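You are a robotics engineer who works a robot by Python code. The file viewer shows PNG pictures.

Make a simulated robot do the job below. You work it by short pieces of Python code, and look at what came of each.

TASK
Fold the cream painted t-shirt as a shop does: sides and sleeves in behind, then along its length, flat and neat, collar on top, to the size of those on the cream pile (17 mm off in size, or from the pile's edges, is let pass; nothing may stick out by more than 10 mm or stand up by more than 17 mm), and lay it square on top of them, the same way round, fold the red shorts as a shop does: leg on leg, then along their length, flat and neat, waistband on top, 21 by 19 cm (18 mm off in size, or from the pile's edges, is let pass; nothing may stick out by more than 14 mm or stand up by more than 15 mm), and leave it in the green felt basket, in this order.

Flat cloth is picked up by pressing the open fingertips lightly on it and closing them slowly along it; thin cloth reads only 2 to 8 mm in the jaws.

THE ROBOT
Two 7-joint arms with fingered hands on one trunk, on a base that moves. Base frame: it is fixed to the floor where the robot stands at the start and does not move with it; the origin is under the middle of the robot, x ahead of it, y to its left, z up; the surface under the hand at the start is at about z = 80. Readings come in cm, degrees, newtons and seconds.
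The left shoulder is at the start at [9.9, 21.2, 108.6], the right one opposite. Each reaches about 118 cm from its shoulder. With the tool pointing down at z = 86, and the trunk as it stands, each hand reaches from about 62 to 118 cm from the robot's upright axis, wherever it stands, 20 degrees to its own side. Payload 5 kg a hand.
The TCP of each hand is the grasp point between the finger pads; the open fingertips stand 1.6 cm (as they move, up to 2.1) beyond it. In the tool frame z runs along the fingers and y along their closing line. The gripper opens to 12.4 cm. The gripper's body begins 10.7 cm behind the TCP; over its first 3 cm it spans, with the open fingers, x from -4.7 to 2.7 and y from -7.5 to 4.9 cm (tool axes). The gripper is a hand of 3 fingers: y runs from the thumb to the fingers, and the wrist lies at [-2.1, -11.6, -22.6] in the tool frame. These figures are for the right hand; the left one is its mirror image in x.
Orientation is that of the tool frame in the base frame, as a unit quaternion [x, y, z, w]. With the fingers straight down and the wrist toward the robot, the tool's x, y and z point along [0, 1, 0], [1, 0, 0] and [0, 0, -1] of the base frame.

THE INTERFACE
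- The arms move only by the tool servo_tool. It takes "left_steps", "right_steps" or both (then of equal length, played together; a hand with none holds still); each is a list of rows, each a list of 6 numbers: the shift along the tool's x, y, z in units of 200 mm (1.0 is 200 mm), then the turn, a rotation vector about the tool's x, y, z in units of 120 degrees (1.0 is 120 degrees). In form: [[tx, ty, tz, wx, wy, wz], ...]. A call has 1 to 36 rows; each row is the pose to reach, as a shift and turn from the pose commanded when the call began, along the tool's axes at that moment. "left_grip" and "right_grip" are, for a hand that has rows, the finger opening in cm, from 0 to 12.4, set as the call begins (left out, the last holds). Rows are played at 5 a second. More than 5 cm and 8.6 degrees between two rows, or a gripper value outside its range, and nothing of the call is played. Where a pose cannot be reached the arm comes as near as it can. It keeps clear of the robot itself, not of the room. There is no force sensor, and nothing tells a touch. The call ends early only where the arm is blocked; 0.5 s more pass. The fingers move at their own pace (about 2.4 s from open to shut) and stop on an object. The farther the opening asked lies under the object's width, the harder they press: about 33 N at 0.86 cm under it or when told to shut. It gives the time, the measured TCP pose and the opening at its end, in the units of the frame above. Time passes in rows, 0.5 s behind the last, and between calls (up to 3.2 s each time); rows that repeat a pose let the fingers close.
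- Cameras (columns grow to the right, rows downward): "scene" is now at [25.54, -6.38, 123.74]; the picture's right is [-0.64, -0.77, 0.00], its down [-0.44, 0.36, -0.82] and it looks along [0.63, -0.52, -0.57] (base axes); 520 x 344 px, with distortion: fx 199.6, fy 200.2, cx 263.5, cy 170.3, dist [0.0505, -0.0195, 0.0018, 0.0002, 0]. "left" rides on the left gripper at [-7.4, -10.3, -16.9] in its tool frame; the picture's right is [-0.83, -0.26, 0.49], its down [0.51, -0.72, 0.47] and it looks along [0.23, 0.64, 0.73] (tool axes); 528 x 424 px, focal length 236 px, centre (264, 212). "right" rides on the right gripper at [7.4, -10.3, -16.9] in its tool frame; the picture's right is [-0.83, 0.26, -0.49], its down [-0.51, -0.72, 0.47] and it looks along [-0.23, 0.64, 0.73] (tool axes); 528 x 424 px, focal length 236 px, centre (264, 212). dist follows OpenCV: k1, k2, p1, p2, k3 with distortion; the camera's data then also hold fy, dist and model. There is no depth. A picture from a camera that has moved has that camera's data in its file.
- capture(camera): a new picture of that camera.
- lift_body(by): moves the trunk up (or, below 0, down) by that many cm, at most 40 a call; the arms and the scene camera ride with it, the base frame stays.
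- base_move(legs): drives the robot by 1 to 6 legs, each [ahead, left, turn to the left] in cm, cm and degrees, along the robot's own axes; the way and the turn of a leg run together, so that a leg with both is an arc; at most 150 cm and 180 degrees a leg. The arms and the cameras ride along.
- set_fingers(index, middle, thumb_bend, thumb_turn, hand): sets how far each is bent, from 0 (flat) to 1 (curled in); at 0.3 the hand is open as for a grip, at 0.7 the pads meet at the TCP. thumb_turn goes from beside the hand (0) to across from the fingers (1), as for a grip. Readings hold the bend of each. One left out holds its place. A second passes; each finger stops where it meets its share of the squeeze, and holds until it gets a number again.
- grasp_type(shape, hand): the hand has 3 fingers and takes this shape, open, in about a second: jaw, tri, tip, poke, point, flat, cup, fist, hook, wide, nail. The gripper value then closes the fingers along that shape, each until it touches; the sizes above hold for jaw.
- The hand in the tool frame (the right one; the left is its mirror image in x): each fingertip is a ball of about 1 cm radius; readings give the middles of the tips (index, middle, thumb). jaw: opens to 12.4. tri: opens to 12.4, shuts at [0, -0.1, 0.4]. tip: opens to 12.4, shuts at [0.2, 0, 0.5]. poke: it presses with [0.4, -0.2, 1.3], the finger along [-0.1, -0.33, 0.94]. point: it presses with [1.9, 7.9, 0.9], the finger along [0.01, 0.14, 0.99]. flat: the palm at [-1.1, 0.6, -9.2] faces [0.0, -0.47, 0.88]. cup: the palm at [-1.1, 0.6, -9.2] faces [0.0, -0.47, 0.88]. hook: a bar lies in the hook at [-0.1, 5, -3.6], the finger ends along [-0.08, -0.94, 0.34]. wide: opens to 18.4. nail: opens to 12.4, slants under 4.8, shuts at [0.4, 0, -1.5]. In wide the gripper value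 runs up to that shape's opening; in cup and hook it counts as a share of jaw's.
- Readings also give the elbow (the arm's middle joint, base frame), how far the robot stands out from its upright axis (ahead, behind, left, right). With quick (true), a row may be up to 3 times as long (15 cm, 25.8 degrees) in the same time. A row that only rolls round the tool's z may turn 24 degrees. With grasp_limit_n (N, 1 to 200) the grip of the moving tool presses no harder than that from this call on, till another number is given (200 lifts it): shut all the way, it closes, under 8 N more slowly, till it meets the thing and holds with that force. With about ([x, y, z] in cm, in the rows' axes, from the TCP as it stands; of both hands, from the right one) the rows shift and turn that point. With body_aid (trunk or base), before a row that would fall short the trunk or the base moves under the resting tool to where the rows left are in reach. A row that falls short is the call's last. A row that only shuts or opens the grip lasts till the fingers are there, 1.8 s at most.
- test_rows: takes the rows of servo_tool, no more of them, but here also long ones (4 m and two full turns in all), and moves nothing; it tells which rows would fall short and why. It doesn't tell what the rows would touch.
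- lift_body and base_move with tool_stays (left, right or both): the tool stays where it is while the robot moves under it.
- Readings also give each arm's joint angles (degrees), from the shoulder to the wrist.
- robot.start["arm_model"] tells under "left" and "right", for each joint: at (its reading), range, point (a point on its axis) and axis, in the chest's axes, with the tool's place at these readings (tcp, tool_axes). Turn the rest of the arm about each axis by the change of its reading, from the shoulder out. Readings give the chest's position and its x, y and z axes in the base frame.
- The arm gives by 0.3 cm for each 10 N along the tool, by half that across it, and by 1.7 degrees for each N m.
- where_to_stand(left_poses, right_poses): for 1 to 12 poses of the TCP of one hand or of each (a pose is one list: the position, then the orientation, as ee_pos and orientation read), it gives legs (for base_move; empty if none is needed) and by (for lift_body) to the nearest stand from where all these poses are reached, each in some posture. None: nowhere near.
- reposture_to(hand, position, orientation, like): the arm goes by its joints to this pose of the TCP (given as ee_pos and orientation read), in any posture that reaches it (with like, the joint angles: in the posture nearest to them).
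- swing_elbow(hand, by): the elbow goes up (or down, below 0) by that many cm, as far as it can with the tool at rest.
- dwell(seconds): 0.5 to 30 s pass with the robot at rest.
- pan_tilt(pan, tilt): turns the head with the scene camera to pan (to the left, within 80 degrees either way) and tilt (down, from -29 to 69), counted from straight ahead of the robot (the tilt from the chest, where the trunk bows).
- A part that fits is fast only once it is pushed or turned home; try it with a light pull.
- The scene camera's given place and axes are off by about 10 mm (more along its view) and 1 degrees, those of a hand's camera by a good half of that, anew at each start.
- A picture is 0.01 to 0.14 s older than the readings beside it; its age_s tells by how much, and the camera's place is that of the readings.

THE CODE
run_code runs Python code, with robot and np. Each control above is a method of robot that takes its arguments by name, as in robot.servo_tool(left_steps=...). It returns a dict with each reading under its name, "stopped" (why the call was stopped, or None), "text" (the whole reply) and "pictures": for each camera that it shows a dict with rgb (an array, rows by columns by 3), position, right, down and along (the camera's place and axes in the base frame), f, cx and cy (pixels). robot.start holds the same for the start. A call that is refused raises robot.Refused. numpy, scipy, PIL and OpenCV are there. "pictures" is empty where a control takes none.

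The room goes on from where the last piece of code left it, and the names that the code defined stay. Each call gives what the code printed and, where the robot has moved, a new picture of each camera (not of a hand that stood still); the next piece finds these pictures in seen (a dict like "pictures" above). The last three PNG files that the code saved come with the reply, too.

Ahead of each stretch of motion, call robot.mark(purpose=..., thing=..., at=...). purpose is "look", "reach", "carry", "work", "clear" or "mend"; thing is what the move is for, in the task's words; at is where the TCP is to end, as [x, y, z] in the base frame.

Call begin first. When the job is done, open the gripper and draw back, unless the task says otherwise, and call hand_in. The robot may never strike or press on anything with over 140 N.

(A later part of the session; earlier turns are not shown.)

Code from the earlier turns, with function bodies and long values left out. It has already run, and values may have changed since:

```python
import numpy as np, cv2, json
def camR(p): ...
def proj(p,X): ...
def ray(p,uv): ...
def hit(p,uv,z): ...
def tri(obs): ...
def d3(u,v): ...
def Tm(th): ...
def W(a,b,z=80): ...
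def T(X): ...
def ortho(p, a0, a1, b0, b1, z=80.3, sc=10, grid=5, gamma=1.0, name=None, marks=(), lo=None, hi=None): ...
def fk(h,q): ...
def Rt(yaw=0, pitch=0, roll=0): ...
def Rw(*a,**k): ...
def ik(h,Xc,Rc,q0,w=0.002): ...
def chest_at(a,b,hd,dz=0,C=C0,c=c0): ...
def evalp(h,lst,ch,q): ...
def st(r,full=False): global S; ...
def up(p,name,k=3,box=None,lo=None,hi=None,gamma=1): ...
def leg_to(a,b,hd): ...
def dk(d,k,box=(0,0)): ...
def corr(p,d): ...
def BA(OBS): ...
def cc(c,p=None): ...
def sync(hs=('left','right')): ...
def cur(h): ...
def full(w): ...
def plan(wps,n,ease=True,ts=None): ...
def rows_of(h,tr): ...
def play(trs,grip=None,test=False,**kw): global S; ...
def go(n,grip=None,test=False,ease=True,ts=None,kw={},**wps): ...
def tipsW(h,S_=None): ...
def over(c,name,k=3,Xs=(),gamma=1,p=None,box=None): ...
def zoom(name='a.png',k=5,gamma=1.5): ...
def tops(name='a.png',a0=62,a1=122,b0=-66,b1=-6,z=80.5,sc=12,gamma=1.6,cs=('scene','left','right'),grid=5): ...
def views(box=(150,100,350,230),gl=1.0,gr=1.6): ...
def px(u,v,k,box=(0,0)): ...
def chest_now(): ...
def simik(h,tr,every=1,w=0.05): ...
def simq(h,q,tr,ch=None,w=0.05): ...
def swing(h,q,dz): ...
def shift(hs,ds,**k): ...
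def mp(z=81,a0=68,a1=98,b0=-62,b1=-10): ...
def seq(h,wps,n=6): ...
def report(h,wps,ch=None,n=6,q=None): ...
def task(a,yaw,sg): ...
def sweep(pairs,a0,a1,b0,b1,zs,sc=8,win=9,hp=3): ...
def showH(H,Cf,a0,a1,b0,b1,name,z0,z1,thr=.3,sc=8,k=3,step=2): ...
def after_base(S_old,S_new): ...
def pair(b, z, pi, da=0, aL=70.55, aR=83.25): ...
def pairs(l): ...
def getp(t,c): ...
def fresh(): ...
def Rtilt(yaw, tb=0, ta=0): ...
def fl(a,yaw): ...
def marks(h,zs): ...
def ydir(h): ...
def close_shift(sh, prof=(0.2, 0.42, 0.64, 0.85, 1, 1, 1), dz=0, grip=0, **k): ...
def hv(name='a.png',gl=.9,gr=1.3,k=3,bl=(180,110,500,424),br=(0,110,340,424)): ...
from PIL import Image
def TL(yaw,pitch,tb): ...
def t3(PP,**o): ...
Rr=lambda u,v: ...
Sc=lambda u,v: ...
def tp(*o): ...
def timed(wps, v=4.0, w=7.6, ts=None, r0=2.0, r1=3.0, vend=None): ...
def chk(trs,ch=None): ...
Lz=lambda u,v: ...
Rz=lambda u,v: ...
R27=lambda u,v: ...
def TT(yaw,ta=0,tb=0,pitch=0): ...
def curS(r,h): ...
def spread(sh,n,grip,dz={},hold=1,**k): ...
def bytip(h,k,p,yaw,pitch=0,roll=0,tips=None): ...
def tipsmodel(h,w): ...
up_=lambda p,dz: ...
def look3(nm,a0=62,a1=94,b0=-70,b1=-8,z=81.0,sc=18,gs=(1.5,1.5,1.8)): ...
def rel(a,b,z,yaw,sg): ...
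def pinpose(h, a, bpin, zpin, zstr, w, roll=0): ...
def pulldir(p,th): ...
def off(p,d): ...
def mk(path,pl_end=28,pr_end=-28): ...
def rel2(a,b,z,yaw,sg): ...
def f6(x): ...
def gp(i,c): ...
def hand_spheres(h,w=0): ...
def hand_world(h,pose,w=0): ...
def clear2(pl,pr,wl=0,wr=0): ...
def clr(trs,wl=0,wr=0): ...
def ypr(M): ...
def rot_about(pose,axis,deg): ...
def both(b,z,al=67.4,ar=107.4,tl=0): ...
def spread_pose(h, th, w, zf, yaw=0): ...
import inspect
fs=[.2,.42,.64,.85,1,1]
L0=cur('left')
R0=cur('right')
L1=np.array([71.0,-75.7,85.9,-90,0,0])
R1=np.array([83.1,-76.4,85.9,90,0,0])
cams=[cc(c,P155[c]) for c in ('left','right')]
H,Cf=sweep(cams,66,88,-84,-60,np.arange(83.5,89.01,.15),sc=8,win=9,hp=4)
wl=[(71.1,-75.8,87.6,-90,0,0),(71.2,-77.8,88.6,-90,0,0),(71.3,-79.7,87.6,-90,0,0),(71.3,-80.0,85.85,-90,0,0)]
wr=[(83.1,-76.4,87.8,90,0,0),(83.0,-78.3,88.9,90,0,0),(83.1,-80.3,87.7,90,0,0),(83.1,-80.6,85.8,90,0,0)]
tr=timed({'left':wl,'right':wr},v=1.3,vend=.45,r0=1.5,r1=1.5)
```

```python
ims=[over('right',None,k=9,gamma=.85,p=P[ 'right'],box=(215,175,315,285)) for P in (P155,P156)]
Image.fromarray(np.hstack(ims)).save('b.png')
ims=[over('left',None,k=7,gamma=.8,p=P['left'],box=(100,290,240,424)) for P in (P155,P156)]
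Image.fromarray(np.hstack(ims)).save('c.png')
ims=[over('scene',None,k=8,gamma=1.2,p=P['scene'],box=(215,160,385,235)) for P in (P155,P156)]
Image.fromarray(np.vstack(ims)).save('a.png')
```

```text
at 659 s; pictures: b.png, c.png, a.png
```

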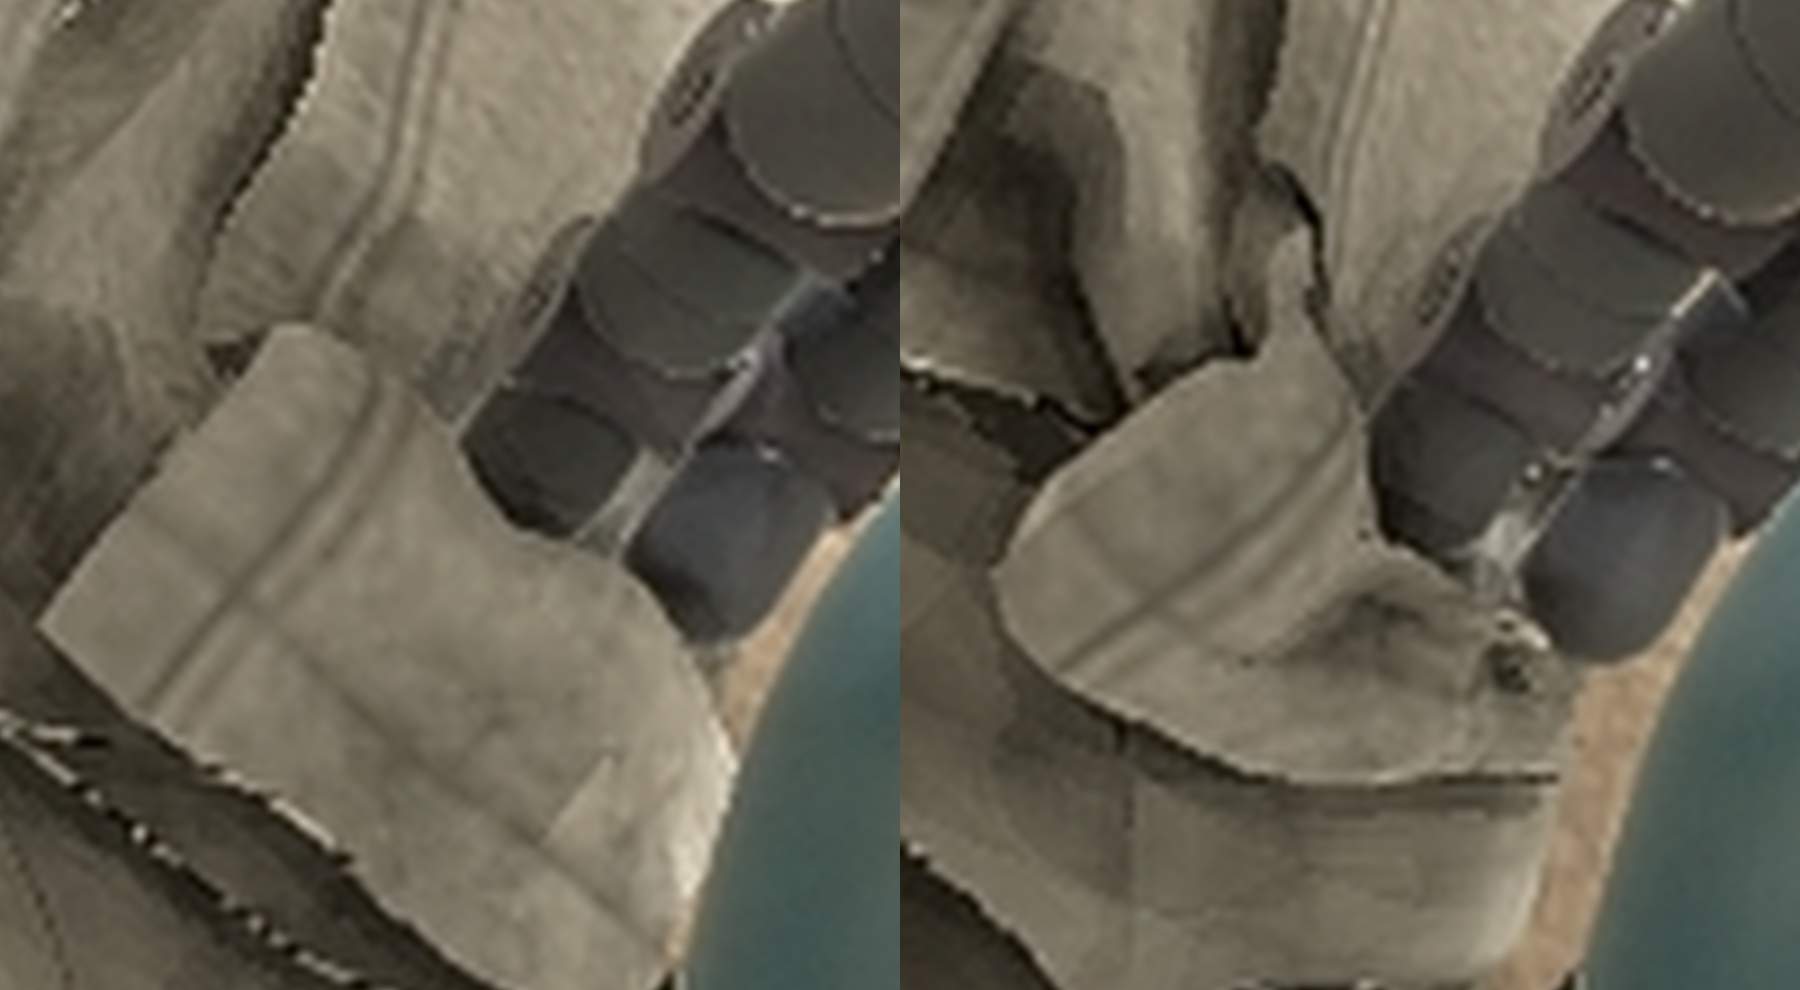

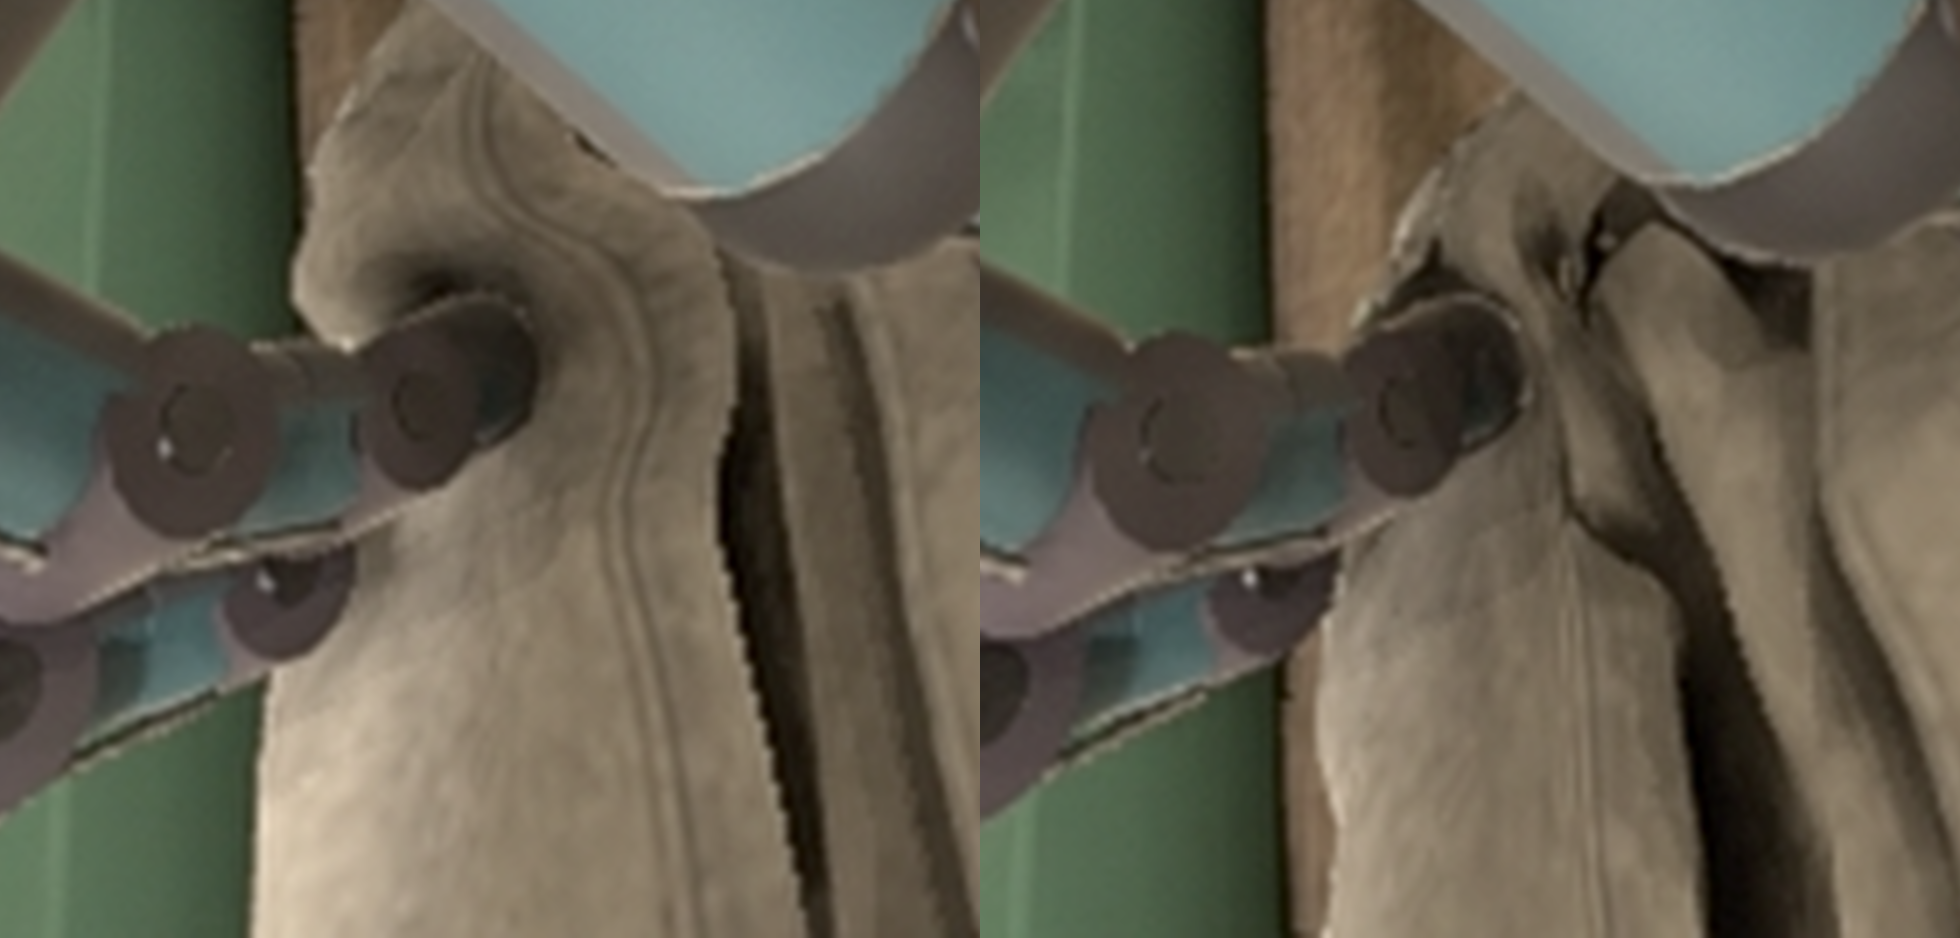

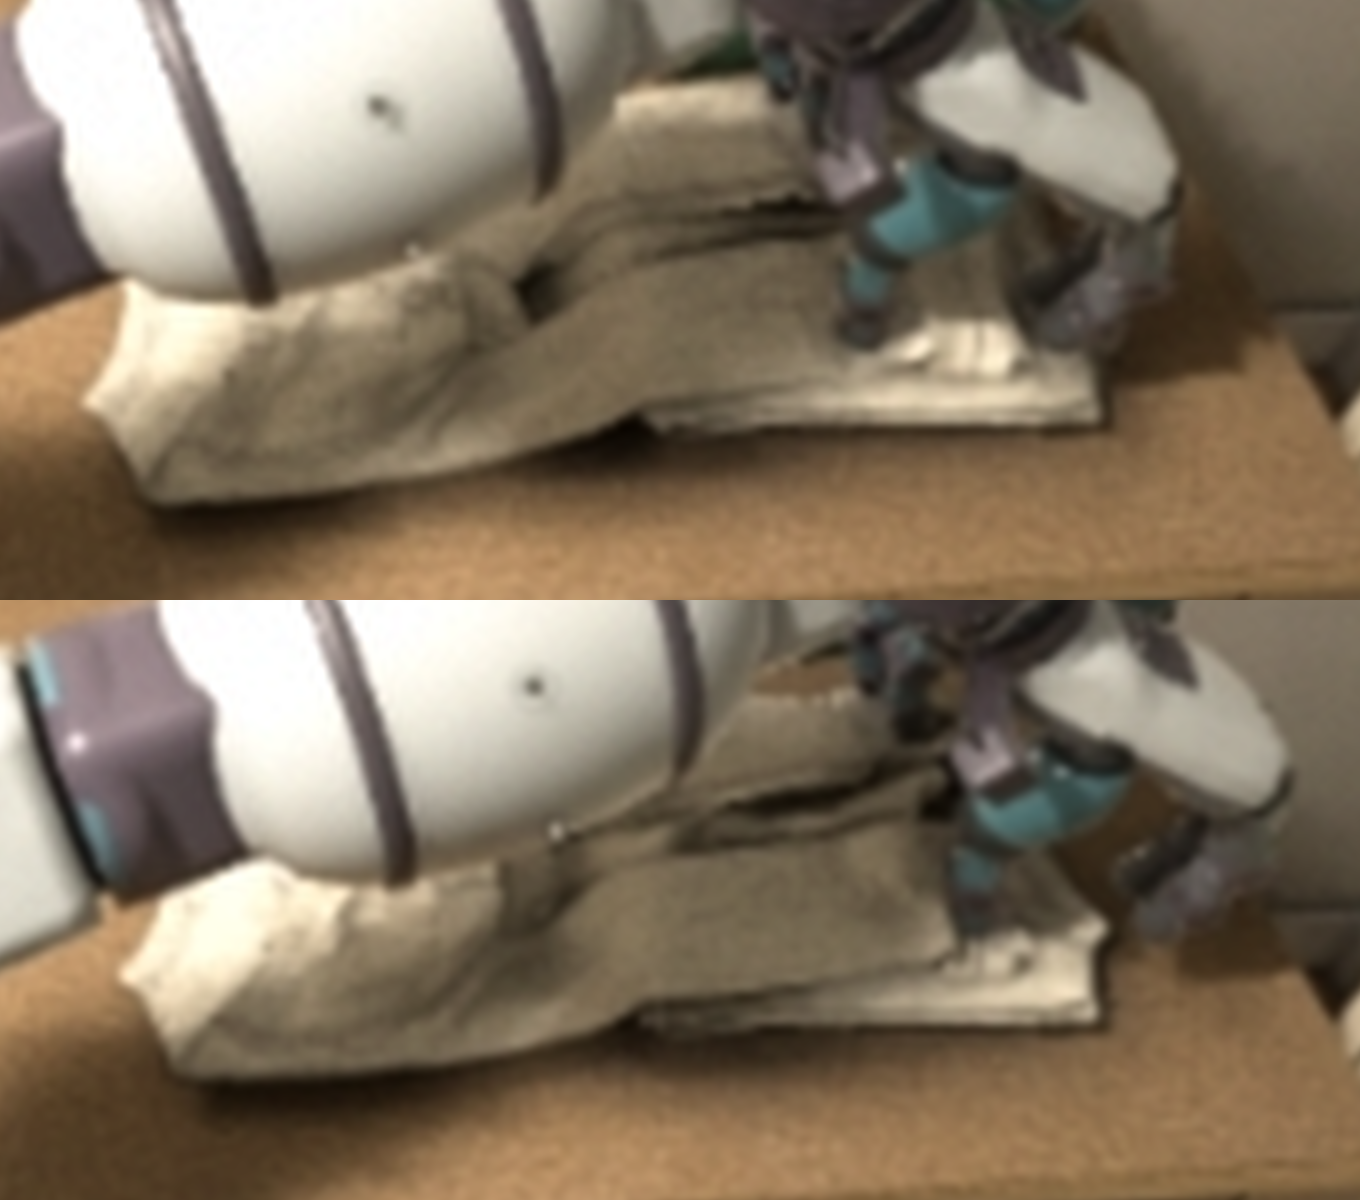

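```python
robot.mark(purpose="mend",thing="cream painted t-shirt",at=[float(x) for x in W(83.1,-80.6,88.6)])
r=shift(('right',),[(0,0,.5),(0,0,1.2),(0,0,2.0),(0,0,2.6),(0,0,2.8)])
look3('P157',62,94,-90,-50,z=85,sc=18)
over('right','c.png',k=5,gamma=1.0,p=P157['right'],box=(30,110,350,400))
over('left','b.png',k=5,gamma=1.0,p=P157['left'],box=(60,200,380,424))
over('scene','a.png',k=10,gamma=1.2,p=P157['scene'],box=(215,150,385,235))
```

```text
t 660.2 stopped None wall 20s ["right joints allow a turn about the tool's z of"]
  right [ 83.2  -80.6   88.69] err [0.1  0.   0.09] rot [-0.1 -0.1  0.2] w 5.44 tipz [88.14 88.2  88.29] tips [[0.84, 3.71, 0.56], [-1.55, 3.65, 0.5], [0.0, -3.72, 0.39]] elb [  43. -105.  114.] q [ 80.  56. -61.  82. 108. -75. -74.]
at 660 s; pictures: scene, right, c.png, b.png, a.png
```

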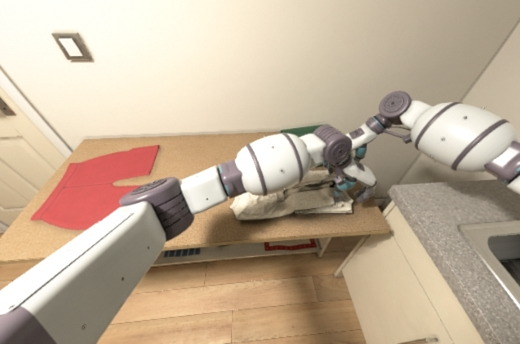

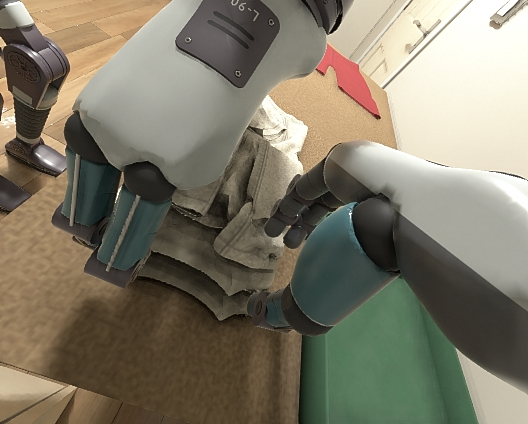

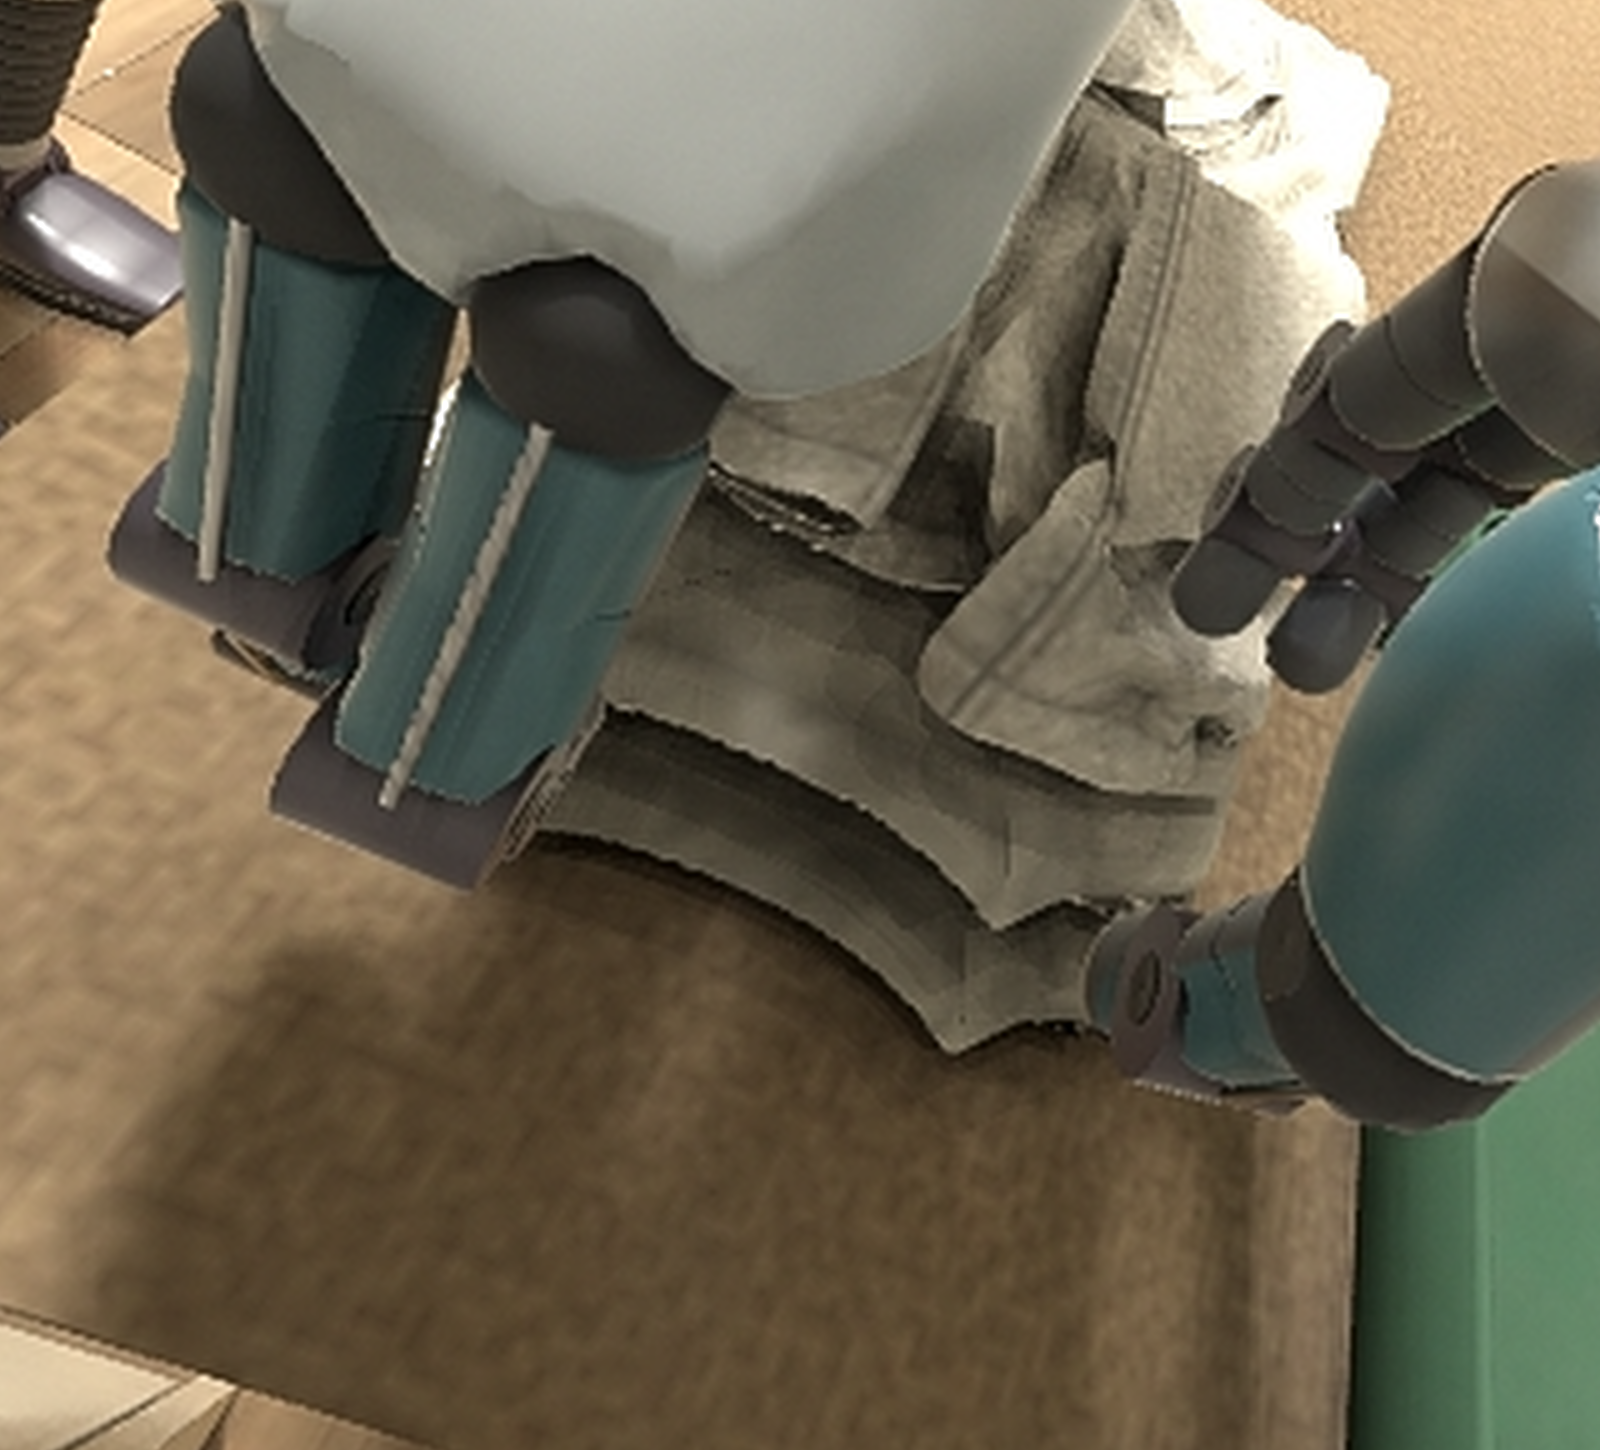

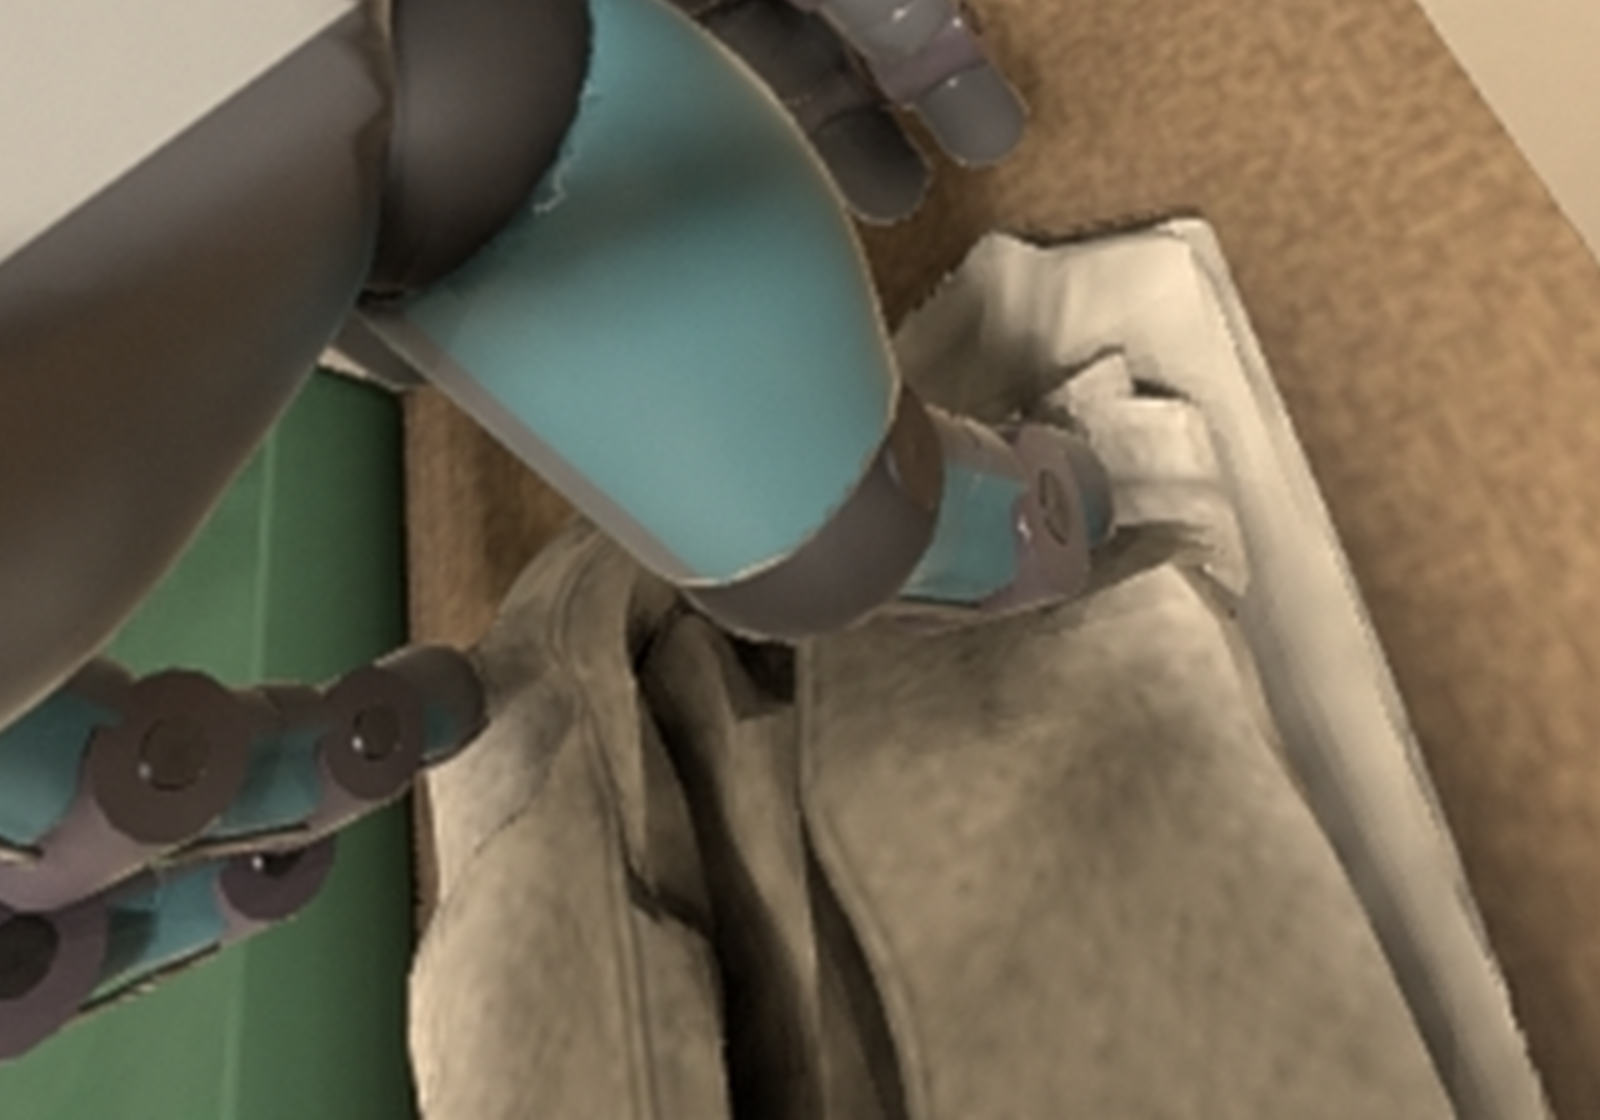

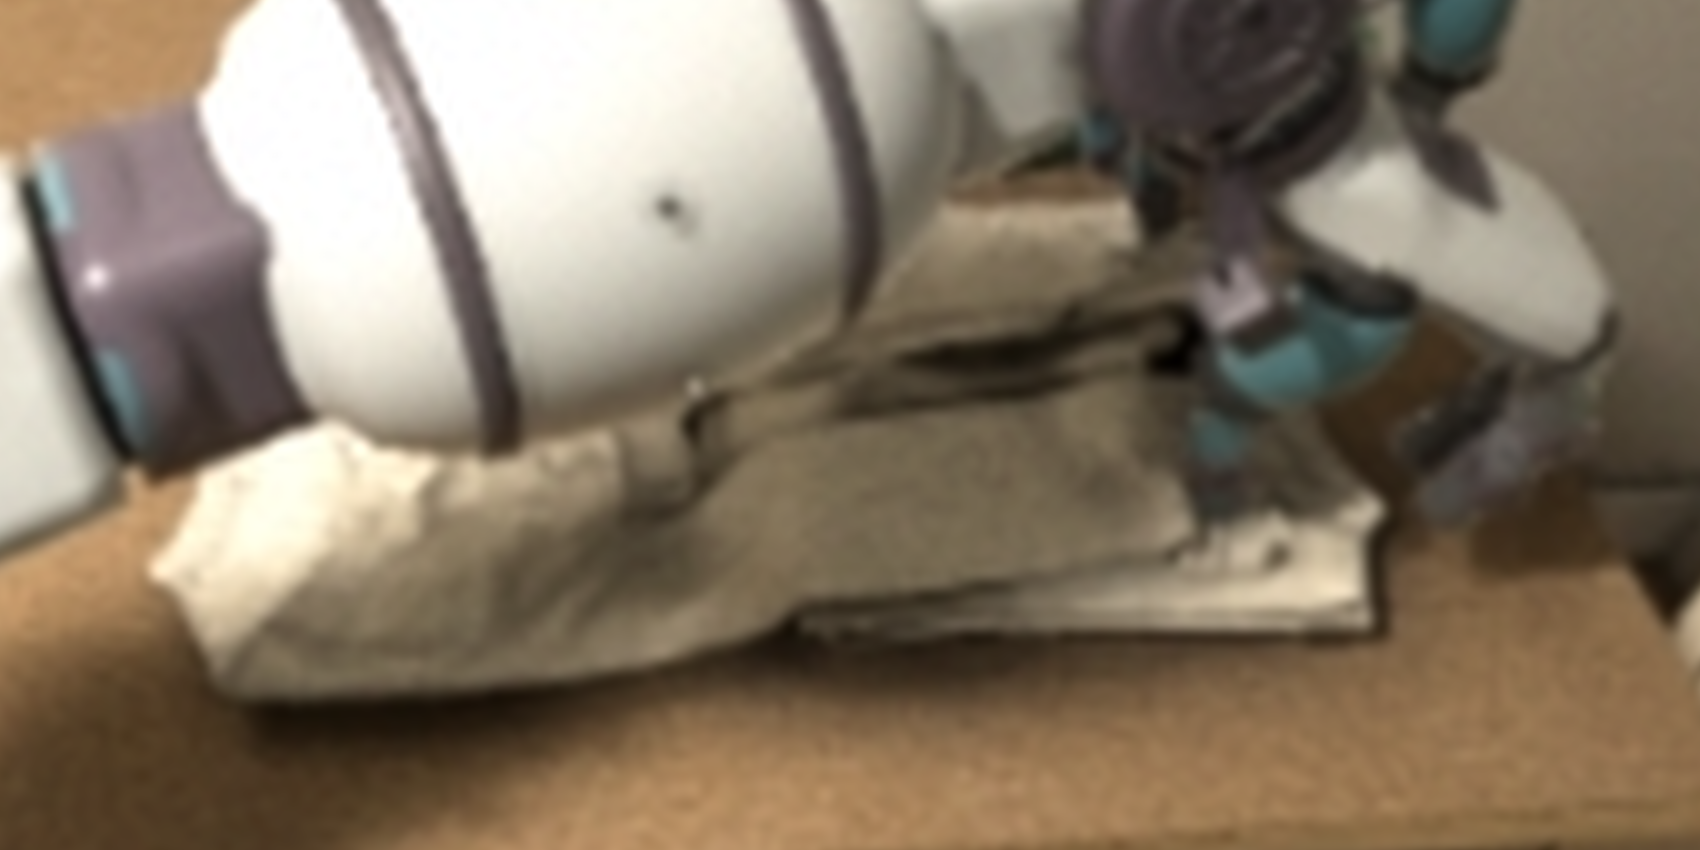

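```python
ims=[ortho(cc(c,P157[c]),66,90,-86,-56,z=85.6,sc=30,grid=2,gamma=g) for c,g in zip(('left','right'),(.9,1.0))]
ims2=[ortho(cc('scene',P157['scene']),66,90,-86,-56,z=85.6,sc=30,grid=2,gamma=1.2),ortho(cc('right',P155['right']),66,90,-86,-56,z=85.6,sc=30,grid=2,gamma=1.0)]
Image.fromarray(np.vstack([np.hstack(ims),np.hstack(ims2)])).save('a.png')
over('right','c.png',k=10,gamma=.9,p=P157['right'],box=(160,120,320,290))
```

```text
at 660 s; pictures: a.png, c.png
```

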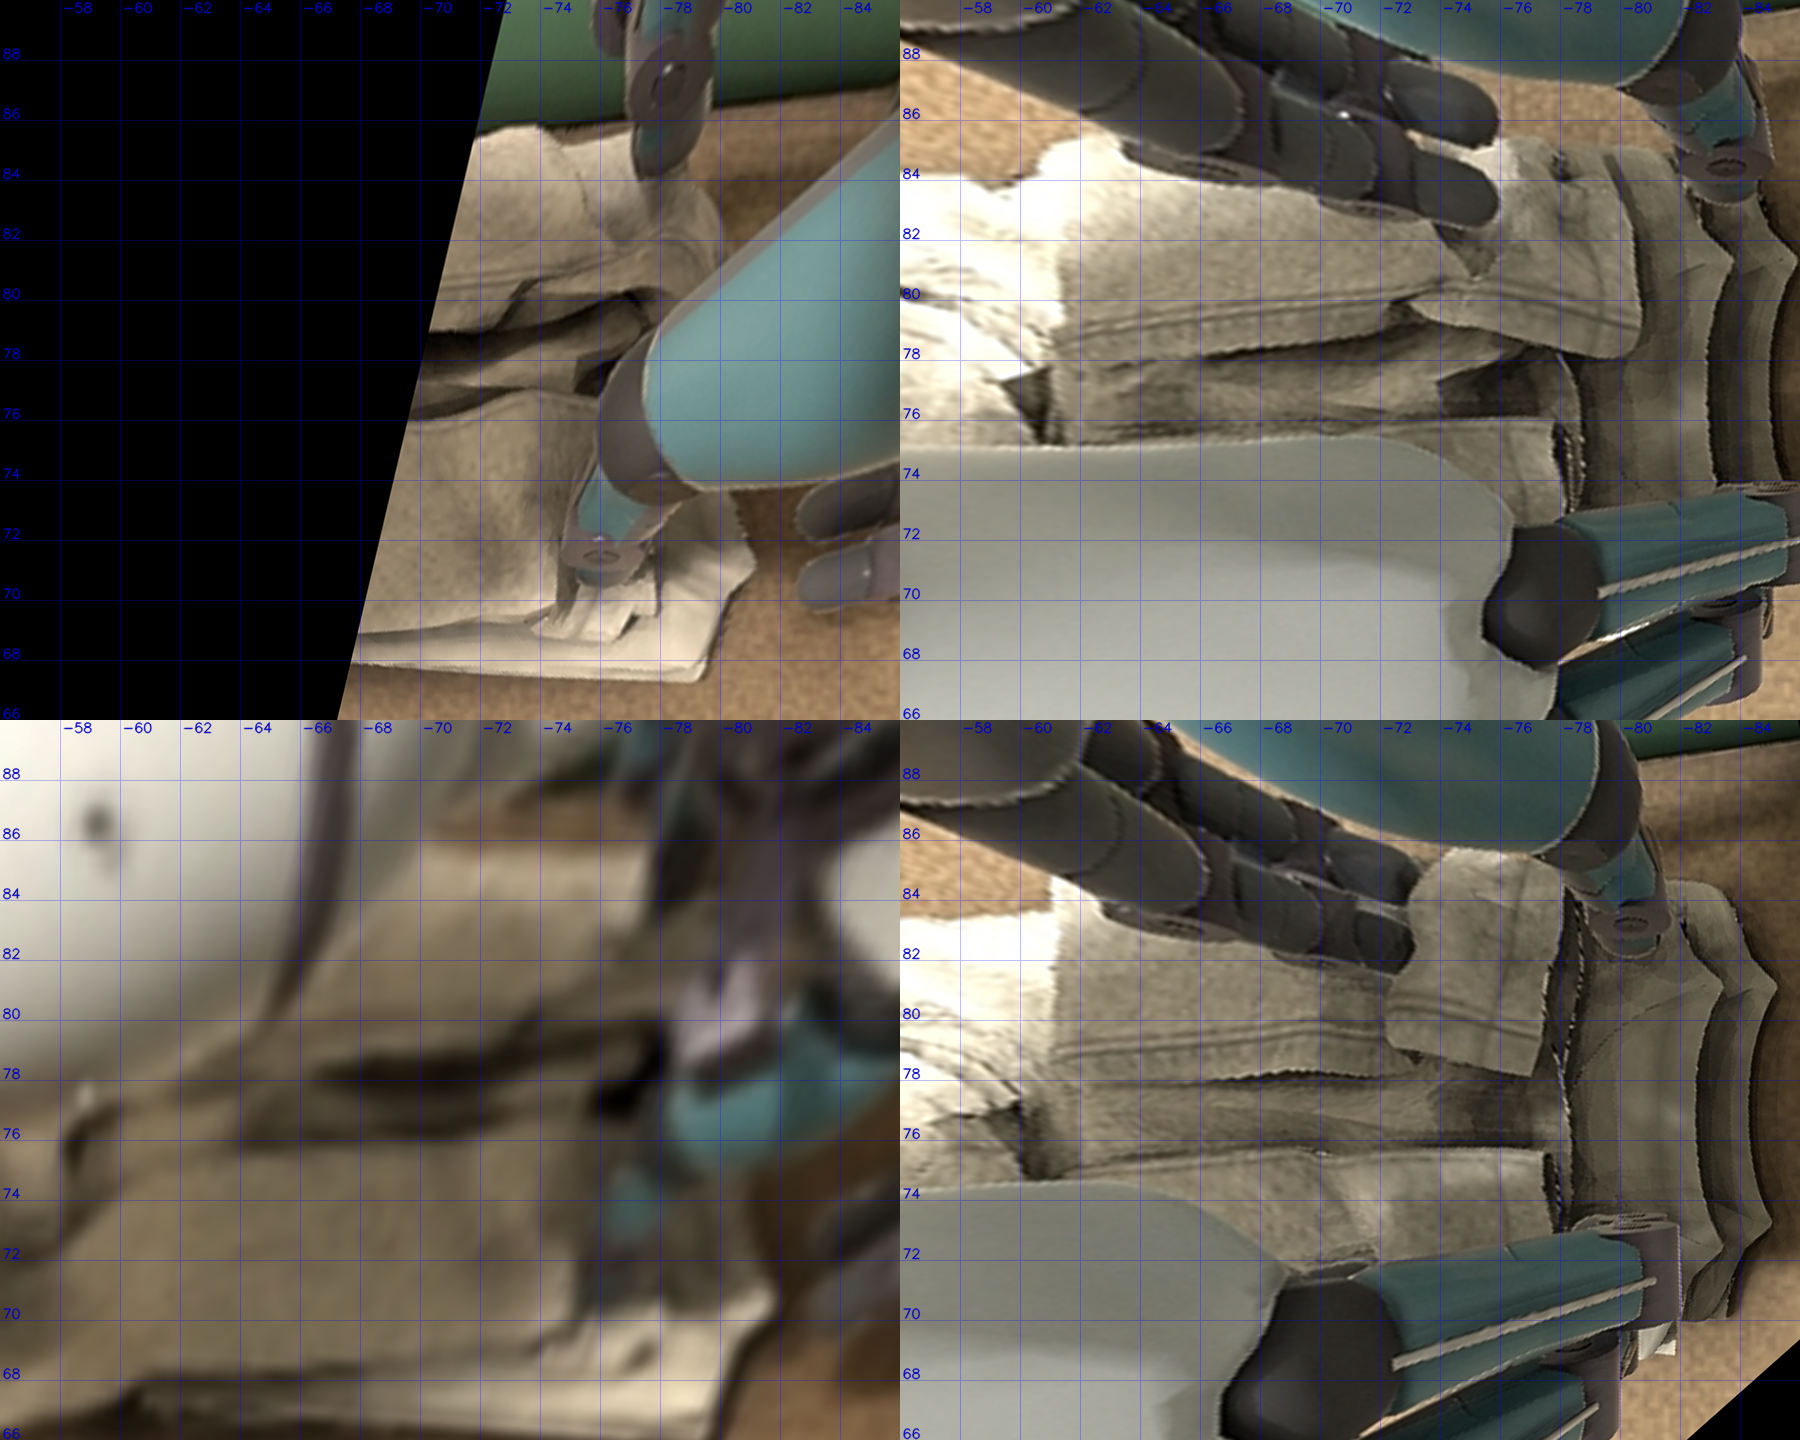

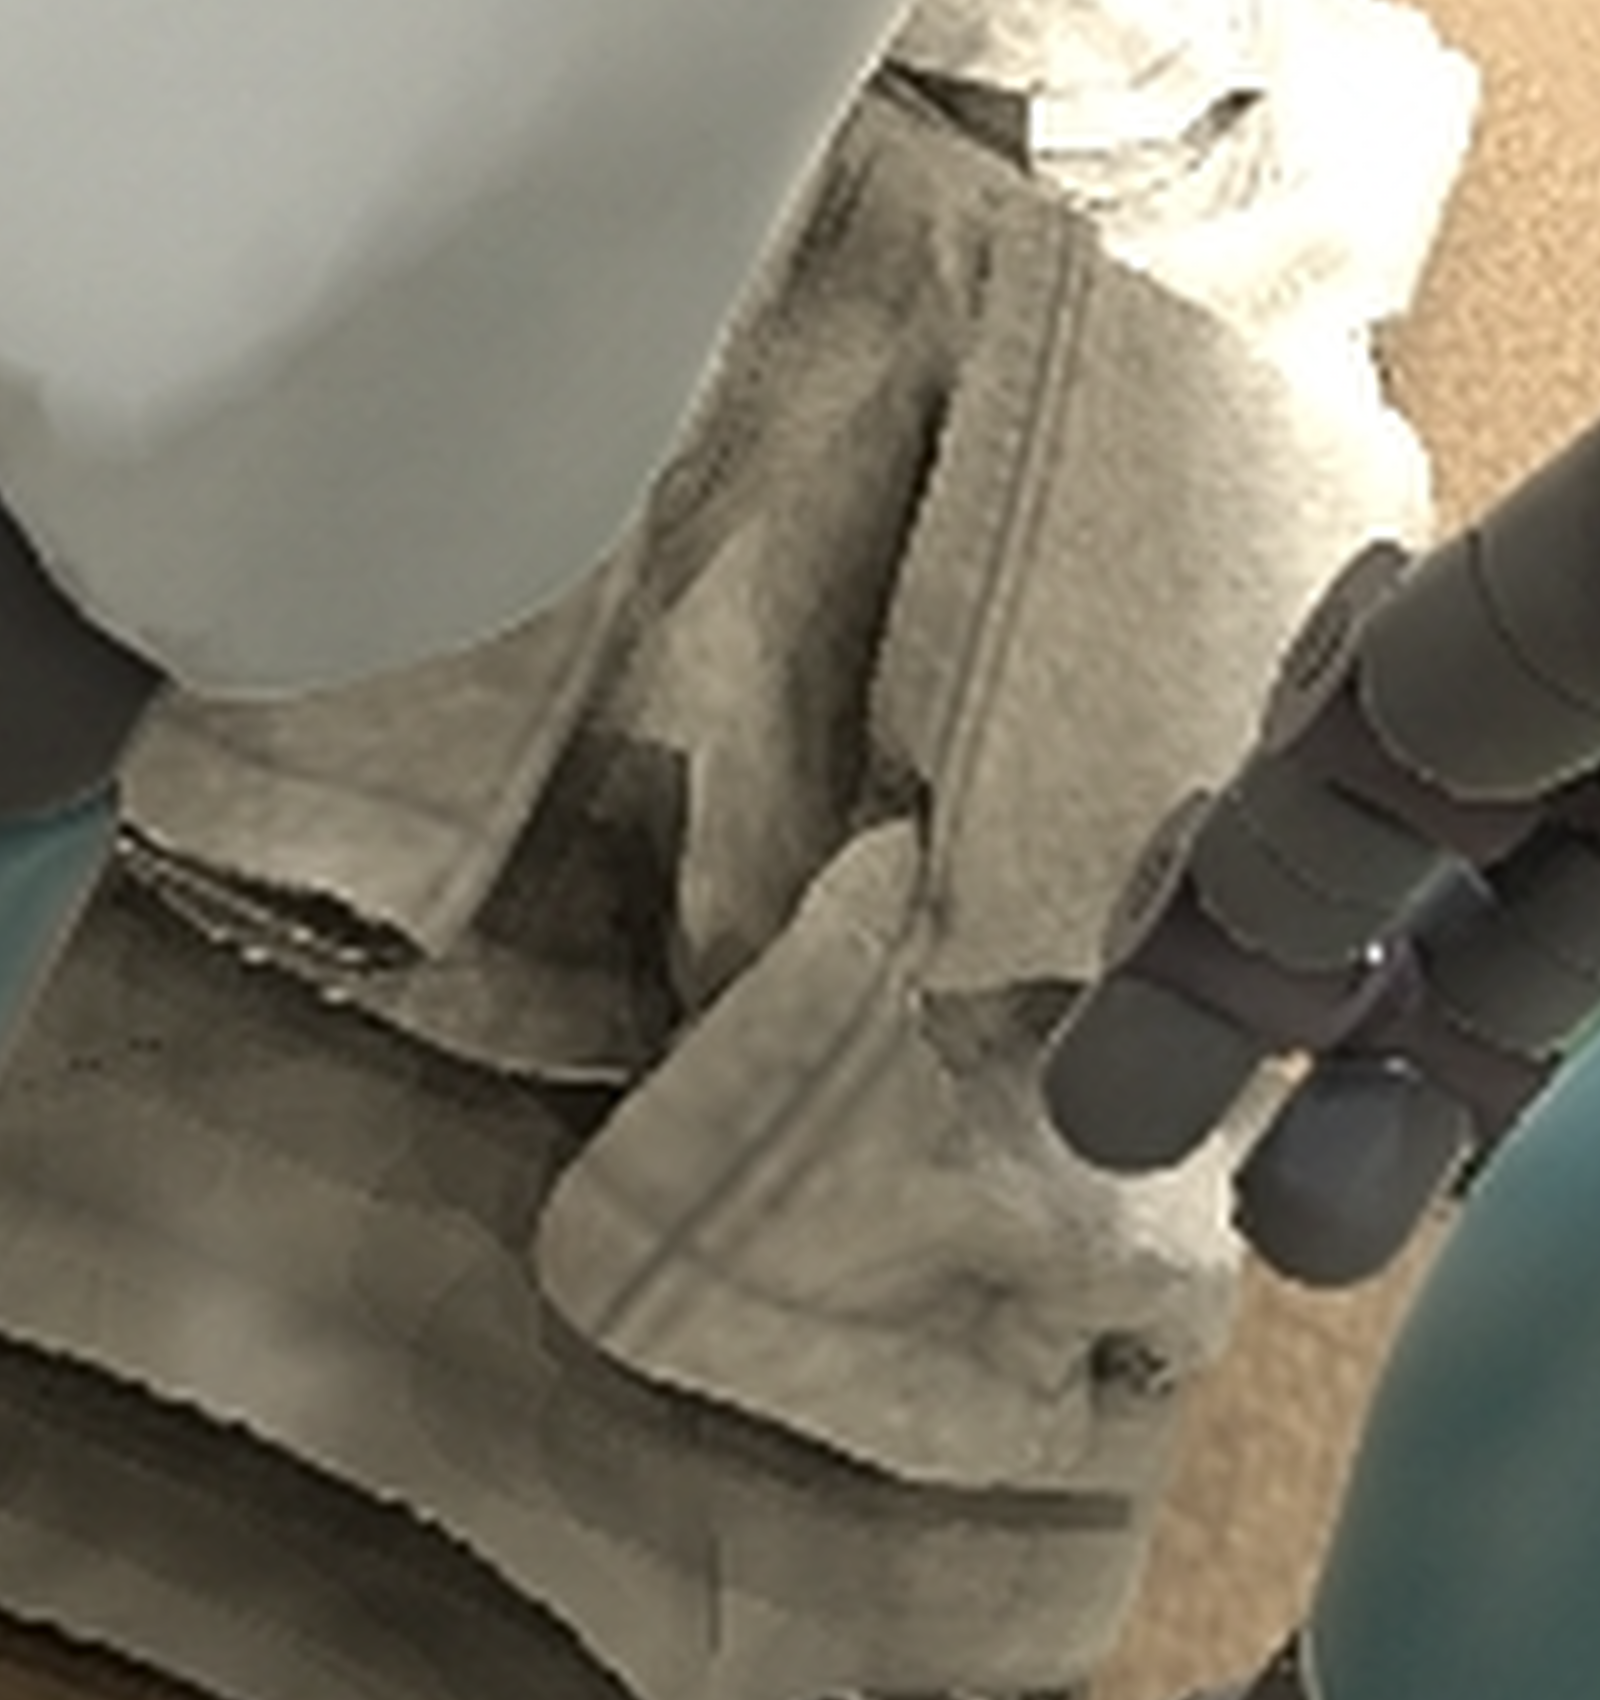

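```python
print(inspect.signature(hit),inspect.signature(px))
for nm,P,(u,v) in (('P155',P155,(215+85/8-.5,160+403/8-.5)),('P157',P157,(215+152/10-.5,150+572/10-.5))):
    print(nm,T(hit(cc('scene',P['scene']),u,v,80.8)).round(1))
ims=[ortho(cc('scene',P['scene']),62,90,-86,-34,z=81.0,sc=25,grid=2,gamma=1.3) for P in (P155,P157)]
Image.fromarray(np.vstack(ims)).save('a.png')
ims=[ortho(cc('right',P['right']),62,90,-66,-34,z=81.0,sc=25,grid=2,gamma=3) for P in (P155,P157)]
Image.fromarray(np.hstack(ims)).save('b.png')
```

```text
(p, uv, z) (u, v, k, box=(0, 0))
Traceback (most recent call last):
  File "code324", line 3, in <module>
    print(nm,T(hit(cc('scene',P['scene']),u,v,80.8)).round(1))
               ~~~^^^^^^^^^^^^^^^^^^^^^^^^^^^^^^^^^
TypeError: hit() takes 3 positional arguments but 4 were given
at 660 s; pictures: none, as the robot has not moved
```

```python
for nm,P,(u,v) in (('P155',P155,(215+85/8-.5,160+403/8-.5)),('P157',P157,(215+152/10-.5,150+572/10-.5))):
    print(nm,T(hit(cc('scene',P['scene']),(u,v),80.8)).round(1))
ims=[ortho(cc('scene',P['scene']),62,90,-86,-34,z=81.0,sc=25,grid=2,gamma=1.3) for P in (P155,P157)]
Image.fromarray(np.vstack(ims)).save('a.png')
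ims=[ortho(cc('right',P['right']),62,90,-66,-34,z=81.0,sc=25,grid=2,gamma=3) for P in (P155,P157)]
Image.fromarray(np.hstack(ims)).save('b.png')
```

```text
P155 [ 73.1 -37.1  80.8]
P157 [ 74.4 -38.7  80.8]
at 660 s; pictures: a.png, b.png
```

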